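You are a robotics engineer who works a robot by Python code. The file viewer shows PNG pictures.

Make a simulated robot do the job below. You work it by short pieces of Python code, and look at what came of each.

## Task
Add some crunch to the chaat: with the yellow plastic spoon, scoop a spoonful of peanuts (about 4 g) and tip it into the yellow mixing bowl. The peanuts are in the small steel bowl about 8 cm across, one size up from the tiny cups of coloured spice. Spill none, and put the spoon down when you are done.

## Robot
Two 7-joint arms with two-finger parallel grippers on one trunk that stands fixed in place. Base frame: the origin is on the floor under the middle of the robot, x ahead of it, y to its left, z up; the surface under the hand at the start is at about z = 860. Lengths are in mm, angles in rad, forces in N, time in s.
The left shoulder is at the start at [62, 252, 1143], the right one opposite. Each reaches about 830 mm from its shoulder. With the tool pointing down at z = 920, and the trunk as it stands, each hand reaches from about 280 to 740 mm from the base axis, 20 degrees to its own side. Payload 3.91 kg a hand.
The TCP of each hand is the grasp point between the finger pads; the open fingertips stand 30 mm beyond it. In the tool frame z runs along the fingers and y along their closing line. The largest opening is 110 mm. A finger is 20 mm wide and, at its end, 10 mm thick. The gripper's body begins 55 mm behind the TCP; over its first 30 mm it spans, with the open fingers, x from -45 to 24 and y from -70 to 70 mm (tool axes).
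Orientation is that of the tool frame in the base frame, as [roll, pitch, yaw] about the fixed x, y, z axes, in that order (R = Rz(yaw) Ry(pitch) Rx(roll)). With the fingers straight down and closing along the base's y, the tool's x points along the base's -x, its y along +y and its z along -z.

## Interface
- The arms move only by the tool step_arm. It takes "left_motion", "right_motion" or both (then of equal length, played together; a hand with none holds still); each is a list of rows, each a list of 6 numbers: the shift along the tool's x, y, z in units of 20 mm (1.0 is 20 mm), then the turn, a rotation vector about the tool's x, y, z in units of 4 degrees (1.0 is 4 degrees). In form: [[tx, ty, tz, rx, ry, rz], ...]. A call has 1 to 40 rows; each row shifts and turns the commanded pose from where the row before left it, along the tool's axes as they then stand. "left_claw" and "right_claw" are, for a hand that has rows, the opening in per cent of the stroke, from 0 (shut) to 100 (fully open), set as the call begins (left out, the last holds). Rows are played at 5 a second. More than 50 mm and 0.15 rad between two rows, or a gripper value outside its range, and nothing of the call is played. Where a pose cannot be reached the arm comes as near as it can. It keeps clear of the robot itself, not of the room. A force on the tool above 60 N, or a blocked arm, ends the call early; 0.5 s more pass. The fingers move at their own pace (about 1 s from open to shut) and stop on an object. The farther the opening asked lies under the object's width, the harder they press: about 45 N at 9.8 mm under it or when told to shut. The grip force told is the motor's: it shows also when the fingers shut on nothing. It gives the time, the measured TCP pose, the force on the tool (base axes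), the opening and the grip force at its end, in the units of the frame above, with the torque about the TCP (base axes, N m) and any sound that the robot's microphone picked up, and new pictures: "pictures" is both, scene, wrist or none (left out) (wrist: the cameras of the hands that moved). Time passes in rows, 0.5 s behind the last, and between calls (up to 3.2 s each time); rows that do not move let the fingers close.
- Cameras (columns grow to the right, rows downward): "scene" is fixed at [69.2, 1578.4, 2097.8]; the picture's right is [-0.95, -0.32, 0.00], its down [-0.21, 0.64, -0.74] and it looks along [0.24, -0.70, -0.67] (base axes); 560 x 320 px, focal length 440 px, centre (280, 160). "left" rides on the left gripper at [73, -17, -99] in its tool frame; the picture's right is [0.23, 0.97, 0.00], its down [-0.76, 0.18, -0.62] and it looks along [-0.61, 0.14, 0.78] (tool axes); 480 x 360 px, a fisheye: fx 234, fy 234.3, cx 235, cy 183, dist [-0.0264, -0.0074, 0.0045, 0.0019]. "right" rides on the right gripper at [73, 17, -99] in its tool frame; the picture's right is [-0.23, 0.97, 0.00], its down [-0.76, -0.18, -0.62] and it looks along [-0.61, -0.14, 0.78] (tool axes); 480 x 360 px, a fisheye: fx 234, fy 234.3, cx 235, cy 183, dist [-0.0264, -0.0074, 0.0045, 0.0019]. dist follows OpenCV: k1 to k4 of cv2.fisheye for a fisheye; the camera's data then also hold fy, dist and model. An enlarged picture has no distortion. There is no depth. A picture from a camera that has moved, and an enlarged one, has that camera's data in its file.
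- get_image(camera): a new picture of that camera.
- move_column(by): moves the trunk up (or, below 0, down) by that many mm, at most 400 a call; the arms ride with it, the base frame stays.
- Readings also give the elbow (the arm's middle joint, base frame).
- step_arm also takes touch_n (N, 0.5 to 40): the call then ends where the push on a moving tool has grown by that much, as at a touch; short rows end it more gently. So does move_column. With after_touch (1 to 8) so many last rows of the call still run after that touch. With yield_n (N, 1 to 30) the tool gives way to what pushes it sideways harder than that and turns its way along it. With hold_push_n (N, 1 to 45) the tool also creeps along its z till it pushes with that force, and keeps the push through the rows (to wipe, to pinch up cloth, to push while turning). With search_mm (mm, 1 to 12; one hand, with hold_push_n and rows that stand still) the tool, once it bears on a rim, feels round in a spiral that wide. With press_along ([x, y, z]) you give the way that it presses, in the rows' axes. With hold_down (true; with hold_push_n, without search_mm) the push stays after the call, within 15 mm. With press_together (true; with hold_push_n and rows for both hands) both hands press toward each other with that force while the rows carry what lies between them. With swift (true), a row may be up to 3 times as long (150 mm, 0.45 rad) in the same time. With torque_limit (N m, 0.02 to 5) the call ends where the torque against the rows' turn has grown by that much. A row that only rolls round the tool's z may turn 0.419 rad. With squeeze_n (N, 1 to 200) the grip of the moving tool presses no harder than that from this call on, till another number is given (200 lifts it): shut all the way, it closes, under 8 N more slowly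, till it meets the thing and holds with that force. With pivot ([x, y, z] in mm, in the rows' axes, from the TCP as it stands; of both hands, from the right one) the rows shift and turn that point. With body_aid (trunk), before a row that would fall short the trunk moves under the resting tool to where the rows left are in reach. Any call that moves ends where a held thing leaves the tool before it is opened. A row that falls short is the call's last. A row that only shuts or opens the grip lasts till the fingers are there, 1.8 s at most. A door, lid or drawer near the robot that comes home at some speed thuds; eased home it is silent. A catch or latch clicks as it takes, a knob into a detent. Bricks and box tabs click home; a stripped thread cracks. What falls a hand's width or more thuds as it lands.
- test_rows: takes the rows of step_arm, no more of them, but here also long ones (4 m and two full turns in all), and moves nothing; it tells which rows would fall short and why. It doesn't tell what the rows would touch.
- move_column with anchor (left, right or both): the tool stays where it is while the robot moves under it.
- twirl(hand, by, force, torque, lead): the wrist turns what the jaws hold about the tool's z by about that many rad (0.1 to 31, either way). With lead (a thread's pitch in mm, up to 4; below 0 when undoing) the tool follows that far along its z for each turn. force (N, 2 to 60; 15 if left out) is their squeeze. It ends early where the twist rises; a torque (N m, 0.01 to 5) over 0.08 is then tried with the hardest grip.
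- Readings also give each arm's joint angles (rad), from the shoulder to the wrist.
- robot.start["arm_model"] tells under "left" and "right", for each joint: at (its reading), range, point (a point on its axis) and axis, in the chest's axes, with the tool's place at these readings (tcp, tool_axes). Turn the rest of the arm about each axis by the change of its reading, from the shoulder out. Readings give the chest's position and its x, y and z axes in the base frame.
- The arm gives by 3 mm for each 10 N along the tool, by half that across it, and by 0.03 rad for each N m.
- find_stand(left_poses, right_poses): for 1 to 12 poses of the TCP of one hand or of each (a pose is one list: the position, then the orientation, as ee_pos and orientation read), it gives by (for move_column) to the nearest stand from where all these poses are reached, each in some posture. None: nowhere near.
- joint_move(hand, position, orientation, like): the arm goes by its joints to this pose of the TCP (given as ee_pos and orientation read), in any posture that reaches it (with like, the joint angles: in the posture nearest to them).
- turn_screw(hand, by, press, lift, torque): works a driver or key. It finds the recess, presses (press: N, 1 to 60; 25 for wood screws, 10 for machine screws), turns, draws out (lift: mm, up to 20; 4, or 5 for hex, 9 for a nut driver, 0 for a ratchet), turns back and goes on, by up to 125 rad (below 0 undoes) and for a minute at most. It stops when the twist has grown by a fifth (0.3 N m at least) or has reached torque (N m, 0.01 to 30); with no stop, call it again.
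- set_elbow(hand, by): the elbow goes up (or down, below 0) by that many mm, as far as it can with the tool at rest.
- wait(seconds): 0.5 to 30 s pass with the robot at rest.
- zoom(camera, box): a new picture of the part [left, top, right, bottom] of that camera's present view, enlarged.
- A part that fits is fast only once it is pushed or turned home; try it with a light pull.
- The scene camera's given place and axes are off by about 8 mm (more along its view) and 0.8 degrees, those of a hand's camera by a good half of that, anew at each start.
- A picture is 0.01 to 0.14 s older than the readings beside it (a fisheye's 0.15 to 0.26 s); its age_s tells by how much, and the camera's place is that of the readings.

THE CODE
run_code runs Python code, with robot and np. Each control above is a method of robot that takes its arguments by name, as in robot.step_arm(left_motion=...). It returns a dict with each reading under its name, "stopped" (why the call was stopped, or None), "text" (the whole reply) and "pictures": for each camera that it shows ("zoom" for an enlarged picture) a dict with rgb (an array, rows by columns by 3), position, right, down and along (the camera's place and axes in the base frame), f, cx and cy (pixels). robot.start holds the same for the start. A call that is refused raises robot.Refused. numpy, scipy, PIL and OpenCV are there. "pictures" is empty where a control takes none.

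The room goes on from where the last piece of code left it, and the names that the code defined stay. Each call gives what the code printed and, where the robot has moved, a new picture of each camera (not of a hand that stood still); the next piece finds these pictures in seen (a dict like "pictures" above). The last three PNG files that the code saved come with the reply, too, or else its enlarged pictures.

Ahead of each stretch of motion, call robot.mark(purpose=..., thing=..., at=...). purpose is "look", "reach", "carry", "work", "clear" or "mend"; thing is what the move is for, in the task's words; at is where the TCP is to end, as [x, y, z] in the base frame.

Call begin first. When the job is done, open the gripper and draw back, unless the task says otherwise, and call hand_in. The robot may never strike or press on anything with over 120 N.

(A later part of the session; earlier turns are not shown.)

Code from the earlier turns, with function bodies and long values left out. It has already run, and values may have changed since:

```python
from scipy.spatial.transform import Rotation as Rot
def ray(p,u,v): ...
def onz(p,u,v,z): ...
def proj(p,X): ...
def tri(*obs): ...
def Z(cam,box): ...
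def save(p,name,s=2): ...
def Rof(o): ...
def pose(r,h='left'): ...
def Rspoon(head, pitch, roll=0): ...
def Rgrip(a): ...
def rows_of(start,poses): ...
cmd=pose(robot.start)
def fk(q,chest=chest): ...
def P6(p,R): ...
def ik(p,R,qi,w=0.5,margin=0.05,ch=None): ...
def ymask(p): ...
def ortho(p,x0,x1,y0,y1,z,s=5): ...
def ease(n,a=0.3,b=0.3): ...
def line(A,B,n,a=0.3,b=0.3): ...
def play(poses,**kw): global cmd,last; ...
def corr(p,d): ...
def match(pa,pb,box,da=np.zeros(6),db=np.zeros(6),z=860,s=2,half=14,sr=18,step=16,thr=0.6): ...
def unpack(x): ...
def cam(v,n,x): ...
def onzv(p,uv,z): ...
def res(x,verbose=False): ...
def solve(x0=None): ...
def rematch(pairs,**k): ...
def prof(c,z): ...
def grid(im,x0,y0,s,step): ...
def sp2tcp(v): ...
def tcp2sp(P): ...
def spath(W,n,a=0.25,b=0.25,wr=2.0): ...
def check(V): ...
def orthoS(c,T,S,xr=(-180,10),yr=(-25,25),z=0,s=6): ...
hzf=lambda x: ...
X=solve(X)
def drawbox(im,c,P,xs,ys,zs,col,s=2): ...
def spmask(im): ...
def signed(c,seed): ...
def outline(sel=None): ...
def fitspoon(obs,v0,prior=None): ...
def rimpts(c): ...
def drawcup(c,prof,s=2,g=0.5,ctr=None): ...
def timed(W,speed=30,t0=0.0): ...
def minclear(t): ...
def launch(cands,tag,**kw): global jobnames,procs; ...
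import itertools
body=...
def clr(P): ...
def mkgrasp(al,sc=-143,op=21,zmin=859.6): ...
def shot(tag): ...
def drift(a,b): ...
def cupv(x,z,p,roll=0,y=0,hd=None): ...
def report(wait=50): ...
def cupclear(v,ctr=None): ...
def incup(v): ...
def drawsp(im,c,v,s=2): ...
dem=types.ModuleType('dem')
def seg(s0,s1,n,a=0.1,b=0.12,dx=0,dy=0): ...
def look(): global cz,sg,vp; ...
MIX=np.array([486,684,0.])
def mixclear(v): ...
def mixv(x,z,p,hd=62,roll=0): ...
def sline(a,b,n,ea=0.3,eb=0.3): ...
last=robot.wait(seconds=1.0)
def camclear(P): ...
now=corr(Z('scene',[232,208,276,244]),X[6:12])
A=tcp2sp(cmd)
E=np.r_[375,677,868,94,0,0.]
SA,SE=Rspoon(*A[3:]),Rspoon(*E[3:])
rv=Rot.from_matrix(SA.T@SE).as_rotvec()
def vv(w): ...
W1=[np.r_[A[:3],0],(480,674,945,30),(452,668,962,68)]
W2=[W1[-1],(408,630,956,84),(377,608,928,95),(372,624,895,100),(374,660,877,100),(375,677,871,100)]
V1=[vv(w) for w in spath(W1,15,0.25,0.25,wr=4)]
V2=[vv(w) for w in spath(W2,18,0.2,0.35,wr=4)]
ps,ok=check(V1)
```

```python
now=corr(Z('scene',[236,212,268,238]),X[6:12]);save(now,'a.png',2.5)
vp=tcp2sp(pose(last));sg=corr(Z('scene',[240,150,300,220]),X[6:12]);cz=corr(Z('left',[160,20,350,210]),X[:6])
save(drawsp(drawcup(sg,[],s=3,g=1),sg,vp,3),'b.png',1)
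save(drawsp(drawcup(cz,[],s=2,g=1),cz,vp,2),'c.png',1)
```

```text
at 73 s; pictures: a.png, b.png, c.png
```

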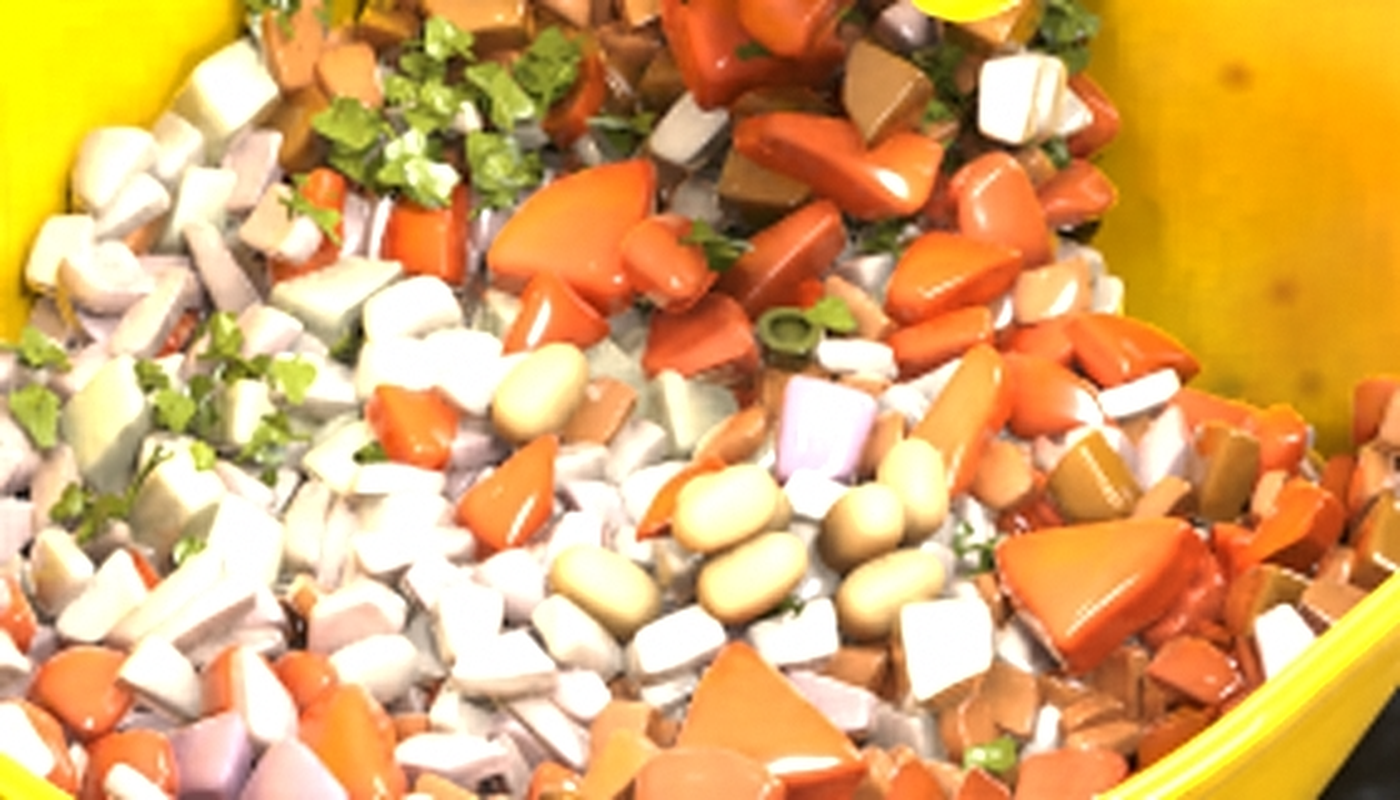

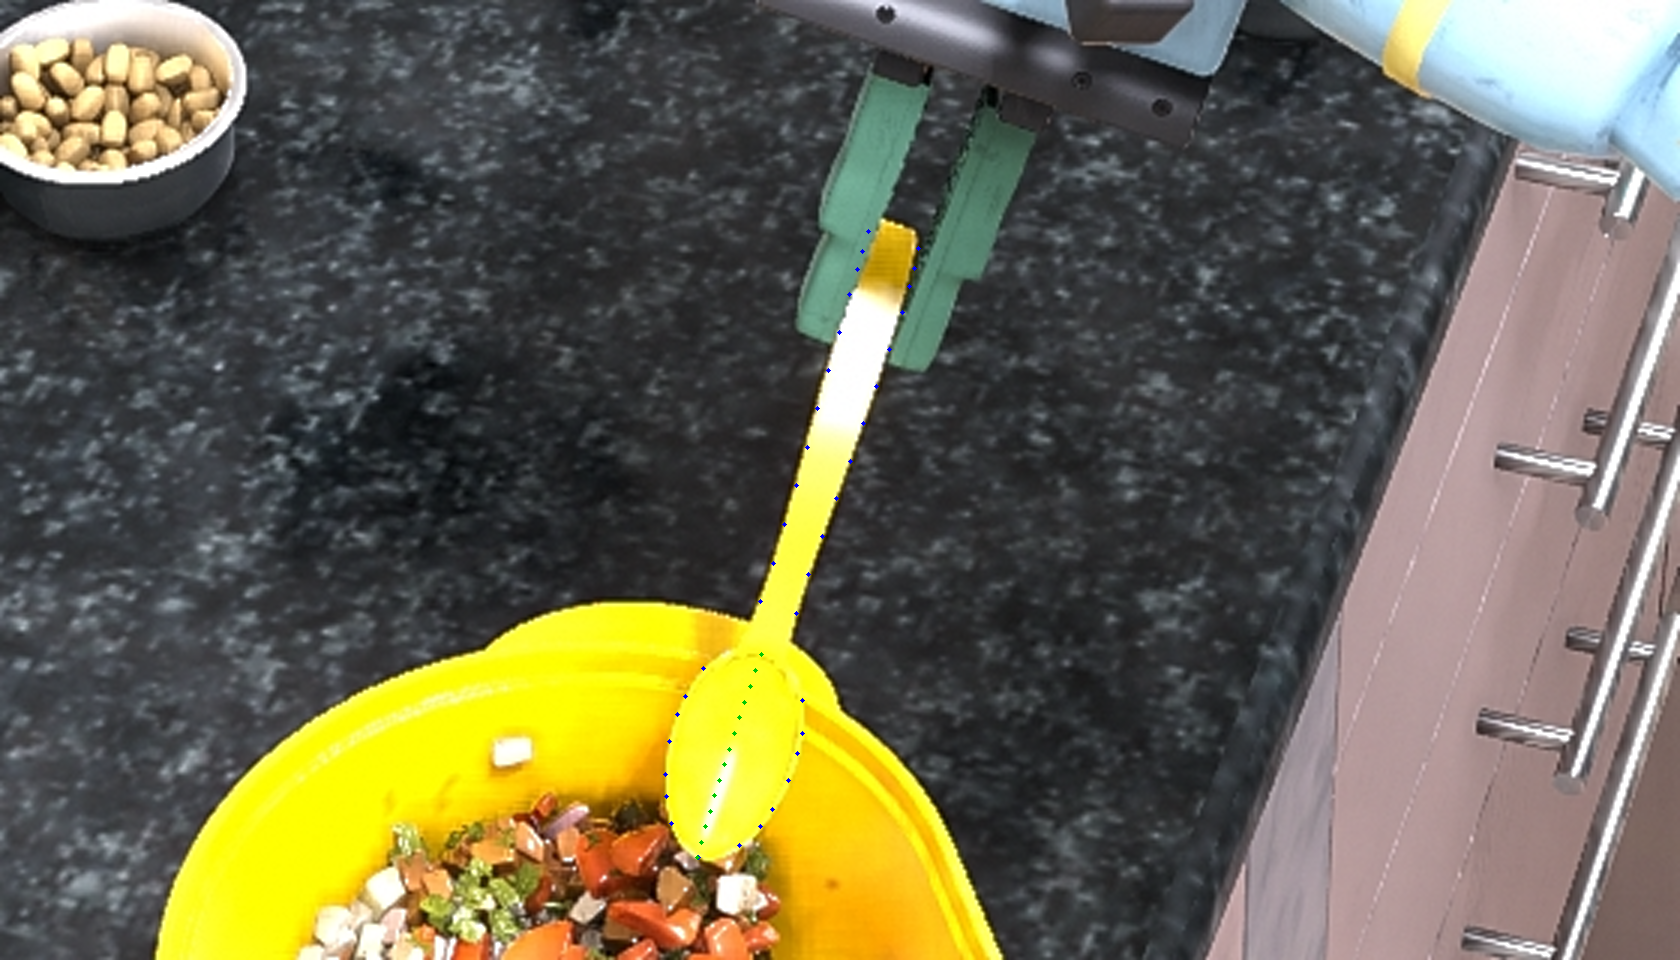

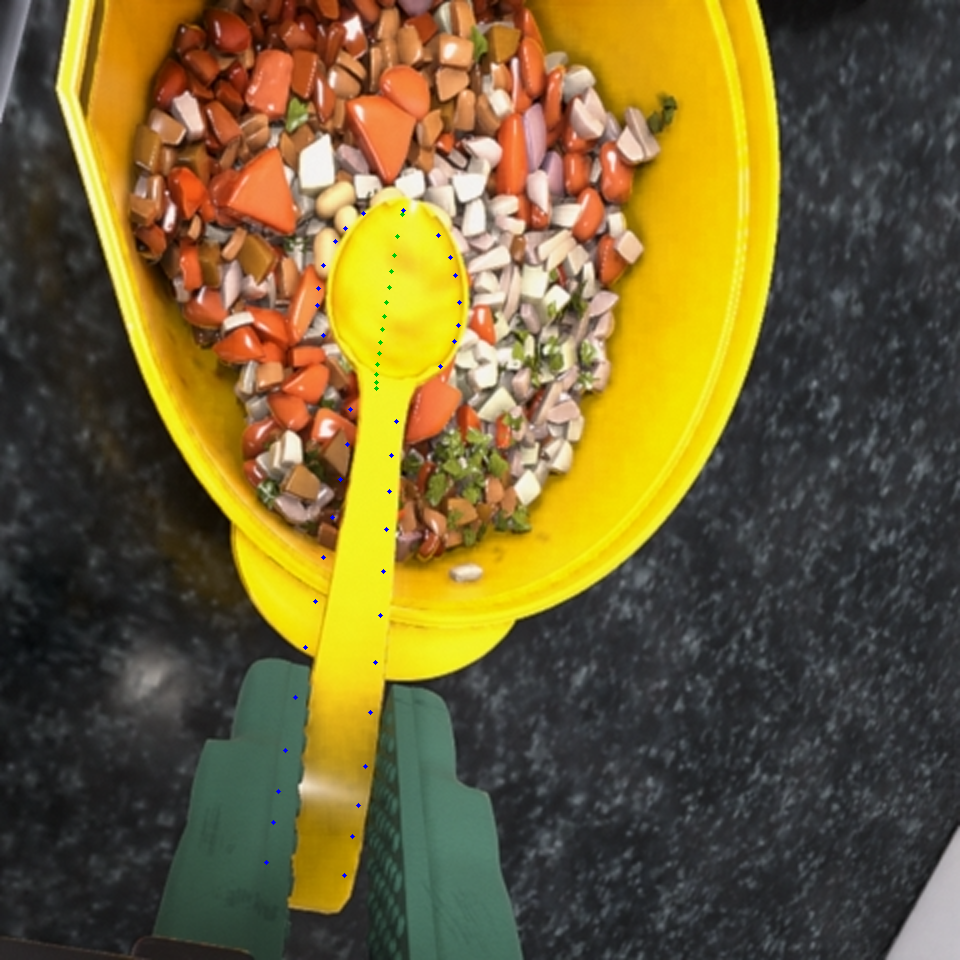

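```python
rim=np.array([(390,722),(371,687),(374,657),(393,630),(418,604),(440,588),(448,572),(470,561),(500,559)],float)
rim=np.vstack([np.linspace(a,b,12) for a,b in zip(rim[:-1],rim[1:])]);wall=[]
for z,ins in [(937,0),(930,0),(922,2),(912,4),(903,6),(896,8),(889,11),(881,15),(873,20),(866,28)]:
    d_=MIX[:2]-rim;wall.append(np.c_[rim+ins*d_/np.linalg.norm(d_,axis=1)[:,None],np.full(len(rim),z)])
from scipy.spatial import cKDTree
wt=cKDTree(np.vstack(wall))
def wallclear(v):
    S=Rspoon(*v[3:]);P,R=sp2tcp(v)
    pts=np.vstack([dem.SPC[::3]@S.T+v[:3],np.array(list(itertools.product((-10,10),(-18,18),np.linspace(-55,30,8))))@R.T+P,body@R.T+P])
    return round(wt.query(pts)[0].min()),round(pts[:,2].min()-859)
W2=[W1[-1],(408,628,960,84),(375,604,930,95),(371,620,895,100),(373.5,662,878,100),(375,678,872,100),(375,680,866.9,100)]
V2=[vv(w) for w in spath(W2,21,0.2,0.45,wr=4)]
for i,v in enumerate(V2):v[4]+=0.6*(i+1)/len(V2)
ps,ok=check(V2);wc=[wallclear(v) for v in V2];print(wc,ps[-1][0])
if ok and min(w[0] for w in wc)>=5:
    robot.mark(purpose='carry',thing='put the yellow plastic spoon down in its place',at=ps[-1][0].tolist())
    r=play(ps+[ps[-1]]*2);print(tcp2sp(pose(r)))
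    save(Z('left',[160,5,420,205]),'a.png');save(Z('scene',[255,180,325,250]),'b.png')
```

```text
max step 21.7 0.066 every row is in reach
[(51, 102), (47, 102), (40, 102), (33, 102), (27, 101), (23, 100), (21, 99), (18, 94), (19, 85), (25, 75), (29, 64), (31, 49), (29, 34), (26, 25), (20, 19), (13, 15), (8, 11), (6, 8), (5, 6), (6, 2), (7, 0)] [386.12 518.31 888.2 ]
stopped None | pos [386.4 518.5 887.8] err [ 0.28  0.19 -0.4 ] [0.12 0.34 0.15]
{'stopped': None, 'time_s': 77.5, 'left_ee_pos': [386.4, 518.5, 887.8], 'left_orientation': [-3.131, -0.988, 1.635], 'left_ft_force': [-0.3, 0.4, -0.3], 'left_mean force': [0.07, -0.65, -0.26], 'left_moment': [0.02, -0.01, -0.02], 'left_width': 12.8, 'left_grip_force': 21.9, 'left_joint angles': [-0.609, 2.201, 0.37, 2.053, 1.047, -1.662, -0.36], 'left_elbow': [252.5, 515.2, 1218.7], "left joints allow a turn about the tool's z of": [2.793, -3.491], 'trunk travel left (down, up)': [-406.0, 108.0], 'chest position': [43.0, 0.8, 1153.3], 'chest axes': [[0.8983, 0.0, -0.4394], [0.0, 1.0, 0.0], [0.4394, 0.0, 0.8983]]}
[374.73 680.2  866.9   94.16   0.46   0.33]
at 78 s; pictures: scene, left, a.png, b.png
```

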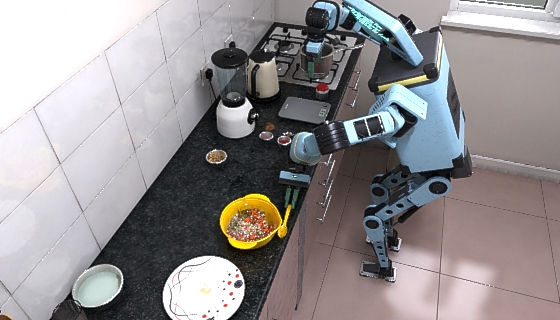

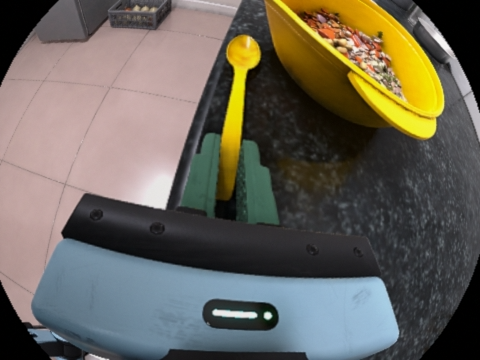

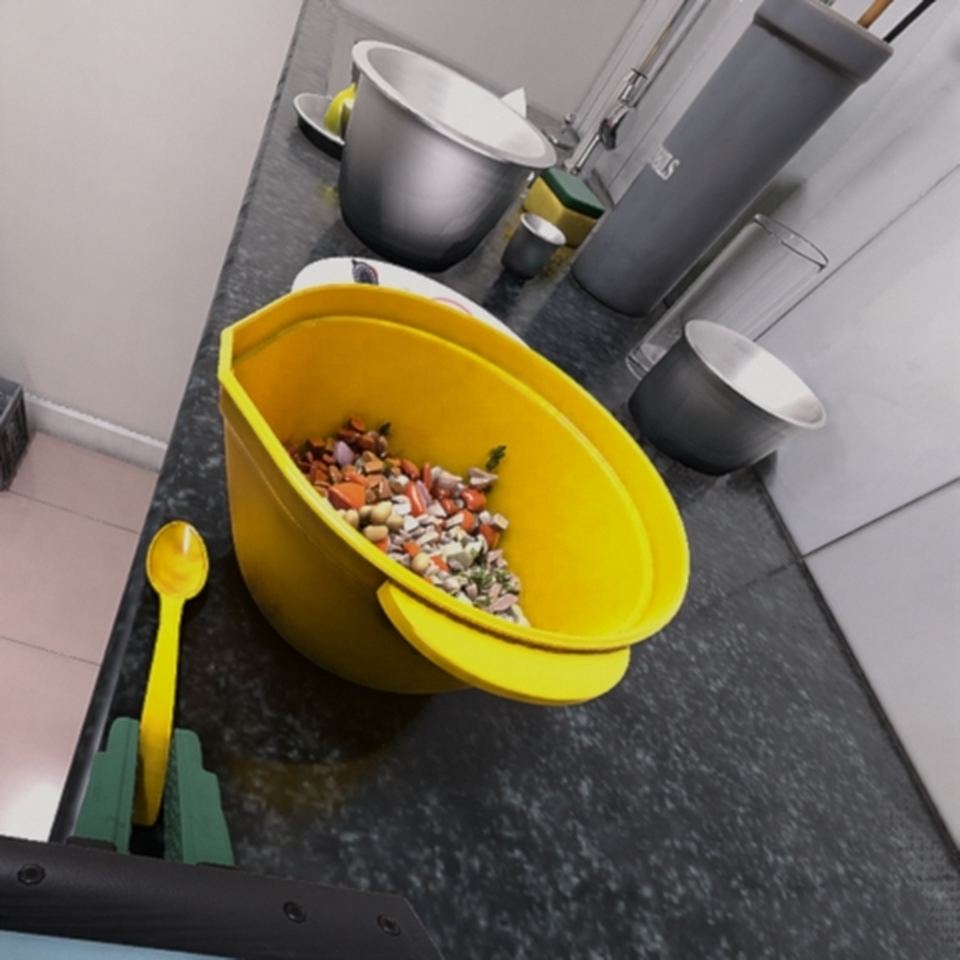

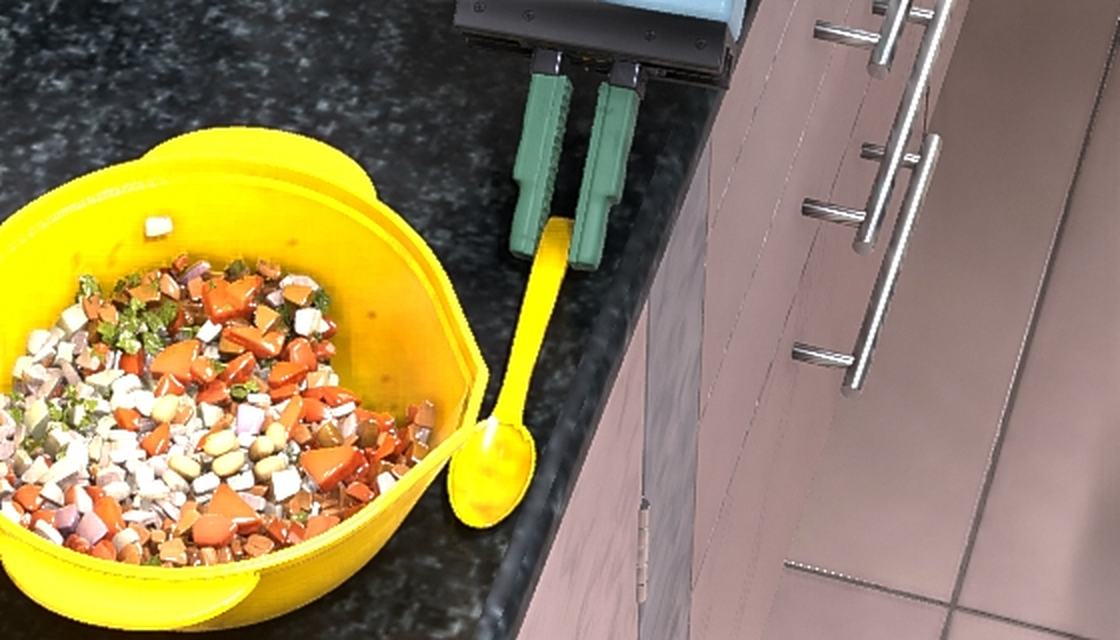

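```python
back=(cmd[0]+np.array([2,-45,125.]),cmd[1])
ps=[cmd]*3+line(cmd,back,10,0.4,0.3)
t=robot.test_rows(left_motion=rows_of(cmd,ps))['text'];print(t)
if 'every row' in t:
    robot.mark(purpose='clear',thing='yellow plastic spoon',at=back[0].tolist())
    r=play(ps,left_claw=45);last=robot.wait(seconds=1.5)
    gl=robot.get_image(camera='left')['pictures']['left'];uv=proj(corr(gl,X[:6]),[478,688,889])[0]
    save(Z('left',[int(uv[0]-22),int(uv[1]-22),int(uv[0]+22),int(uv[1]+22)]),'a.png')
    save(Z('left',[190,60,440,290]),'b.png');save(Z('scene',[180,110,330,260]),'c.png',2.5)
```

```text
every row is in reach
stopped None | pos [ 388.9  473.1 1013.9] err [ 0.78 -0.21  0.7 ] [-0.05  0.3   0.16]
{'stopped': None, 'time_s': 81.0, 'left_ee_pos': [388.9, 473.1, 1013.9], 'left_orientation': [-3.132, -0.985, 1.636], 'left_ft_force': [0.1, 0.3, 1.0], 'left_moment': [-0.03, 0.01, 0.01], 'left_width': 49.2, 'left_grip_force': 0.0, 'left_joint angles': [-0.218, 2.309, 0.34, 2.201, 1.337, -1.766, -0.454], 'left_elbow': [229.7, 493.9, 1305.4], "left joints allow a turn about the tool's z of": [2.618, -3.491], 'trunk travel left (down, up)': [-406.0, 108.0], 'chest position': [44.1, 0.1, 1152.2], 'chest axes': [[0.8975, 0.0001, -0.441], [0.0, 1.0, 0.0001], [0.441, -0.0001, 0.8975]]}
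at 83 s; pictures: scene, left, a.png, b.png, c.png
```

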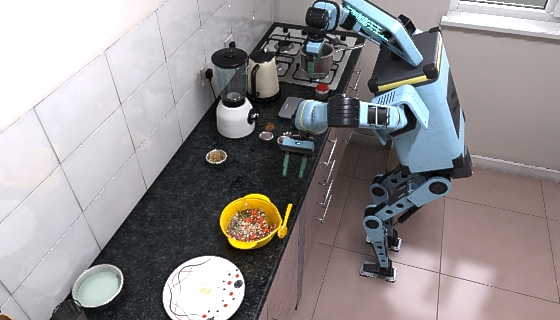

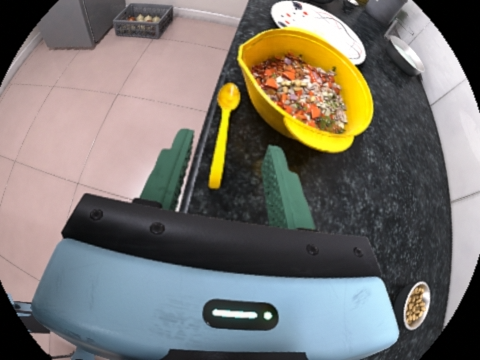

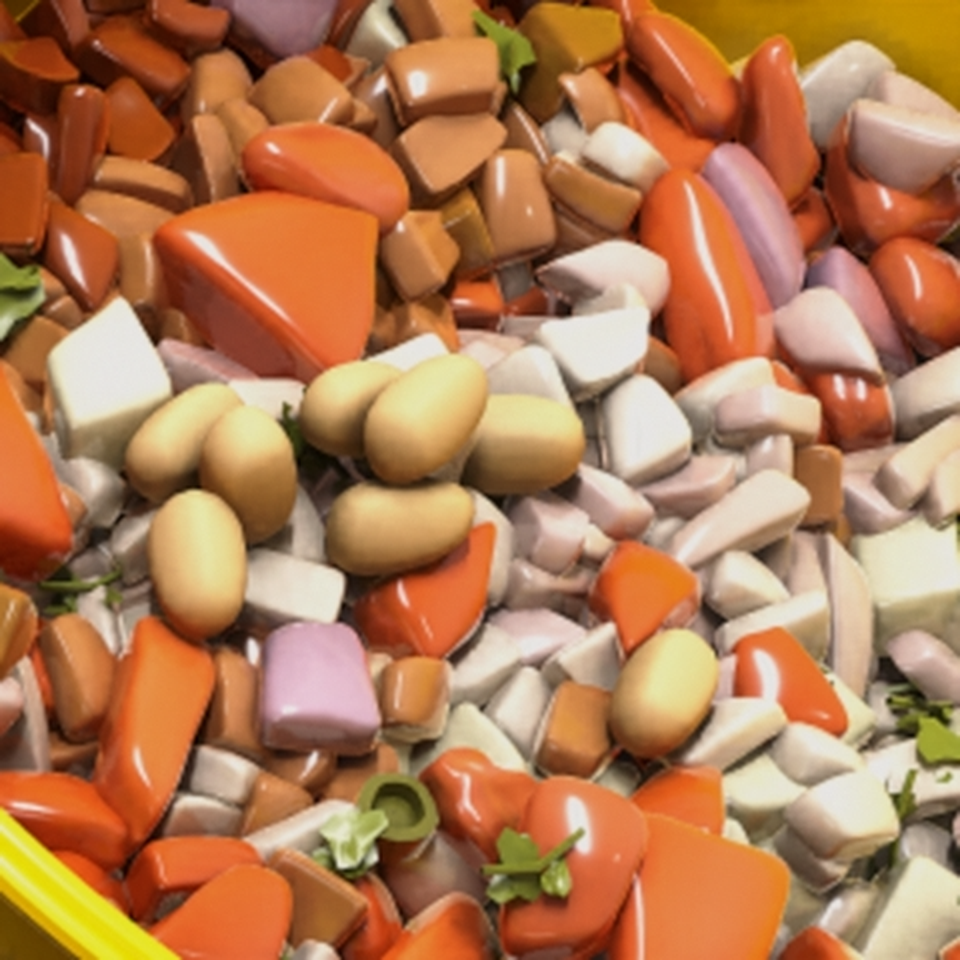

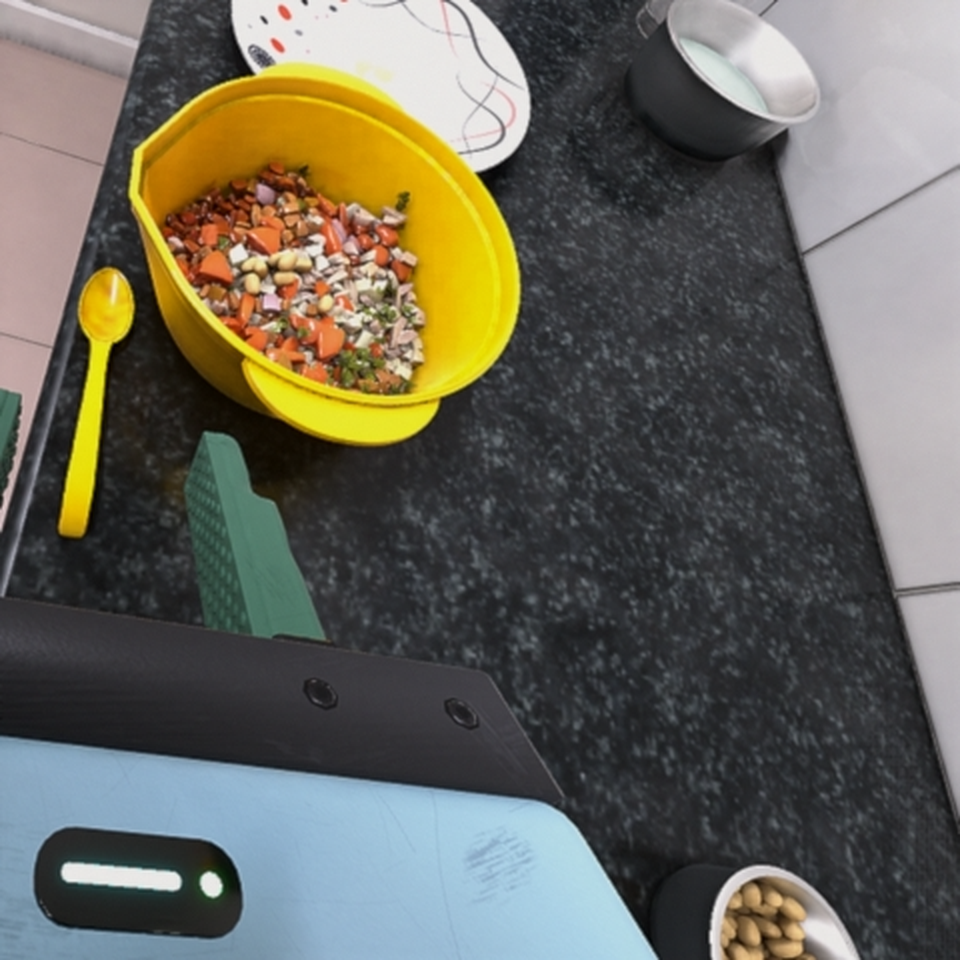

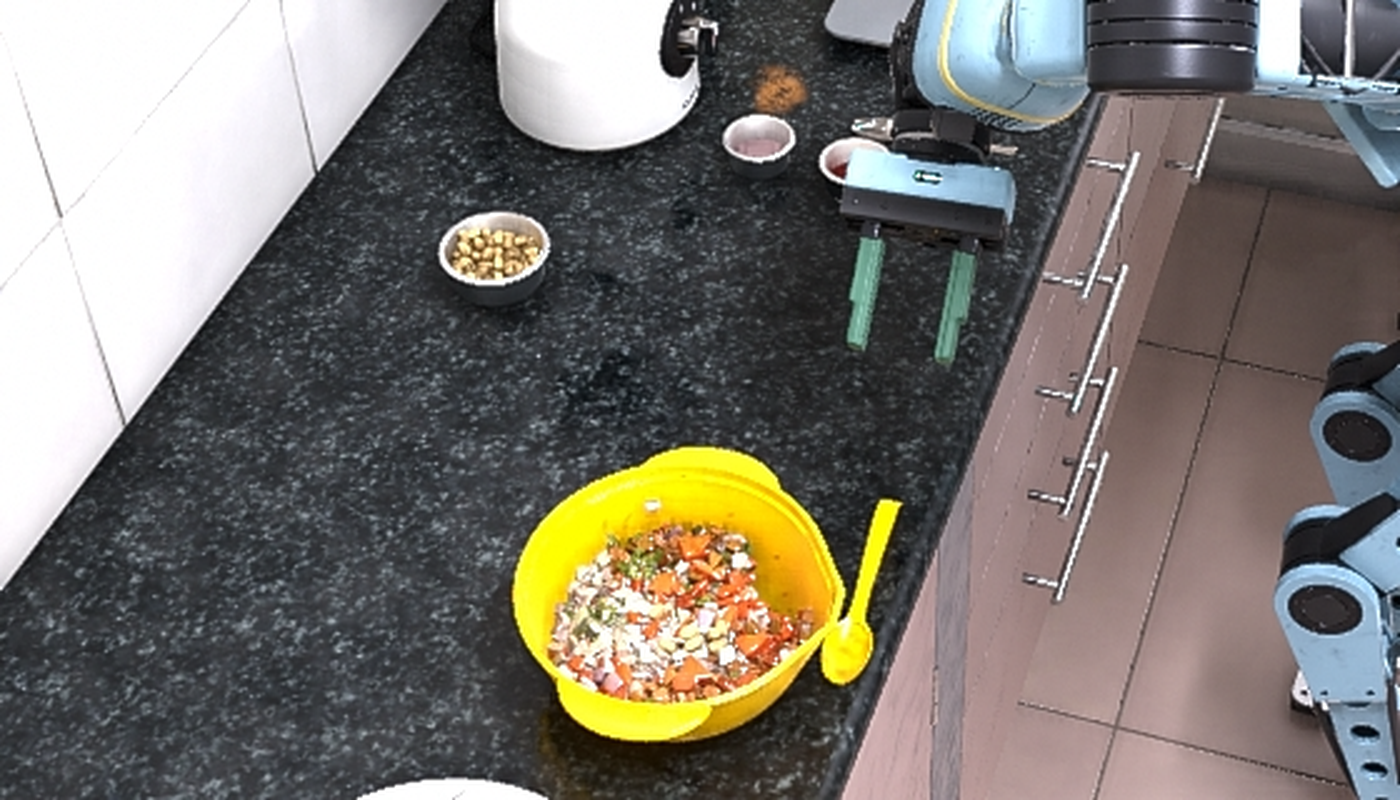

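Request:
hand_in()

```text
Handed in.
```

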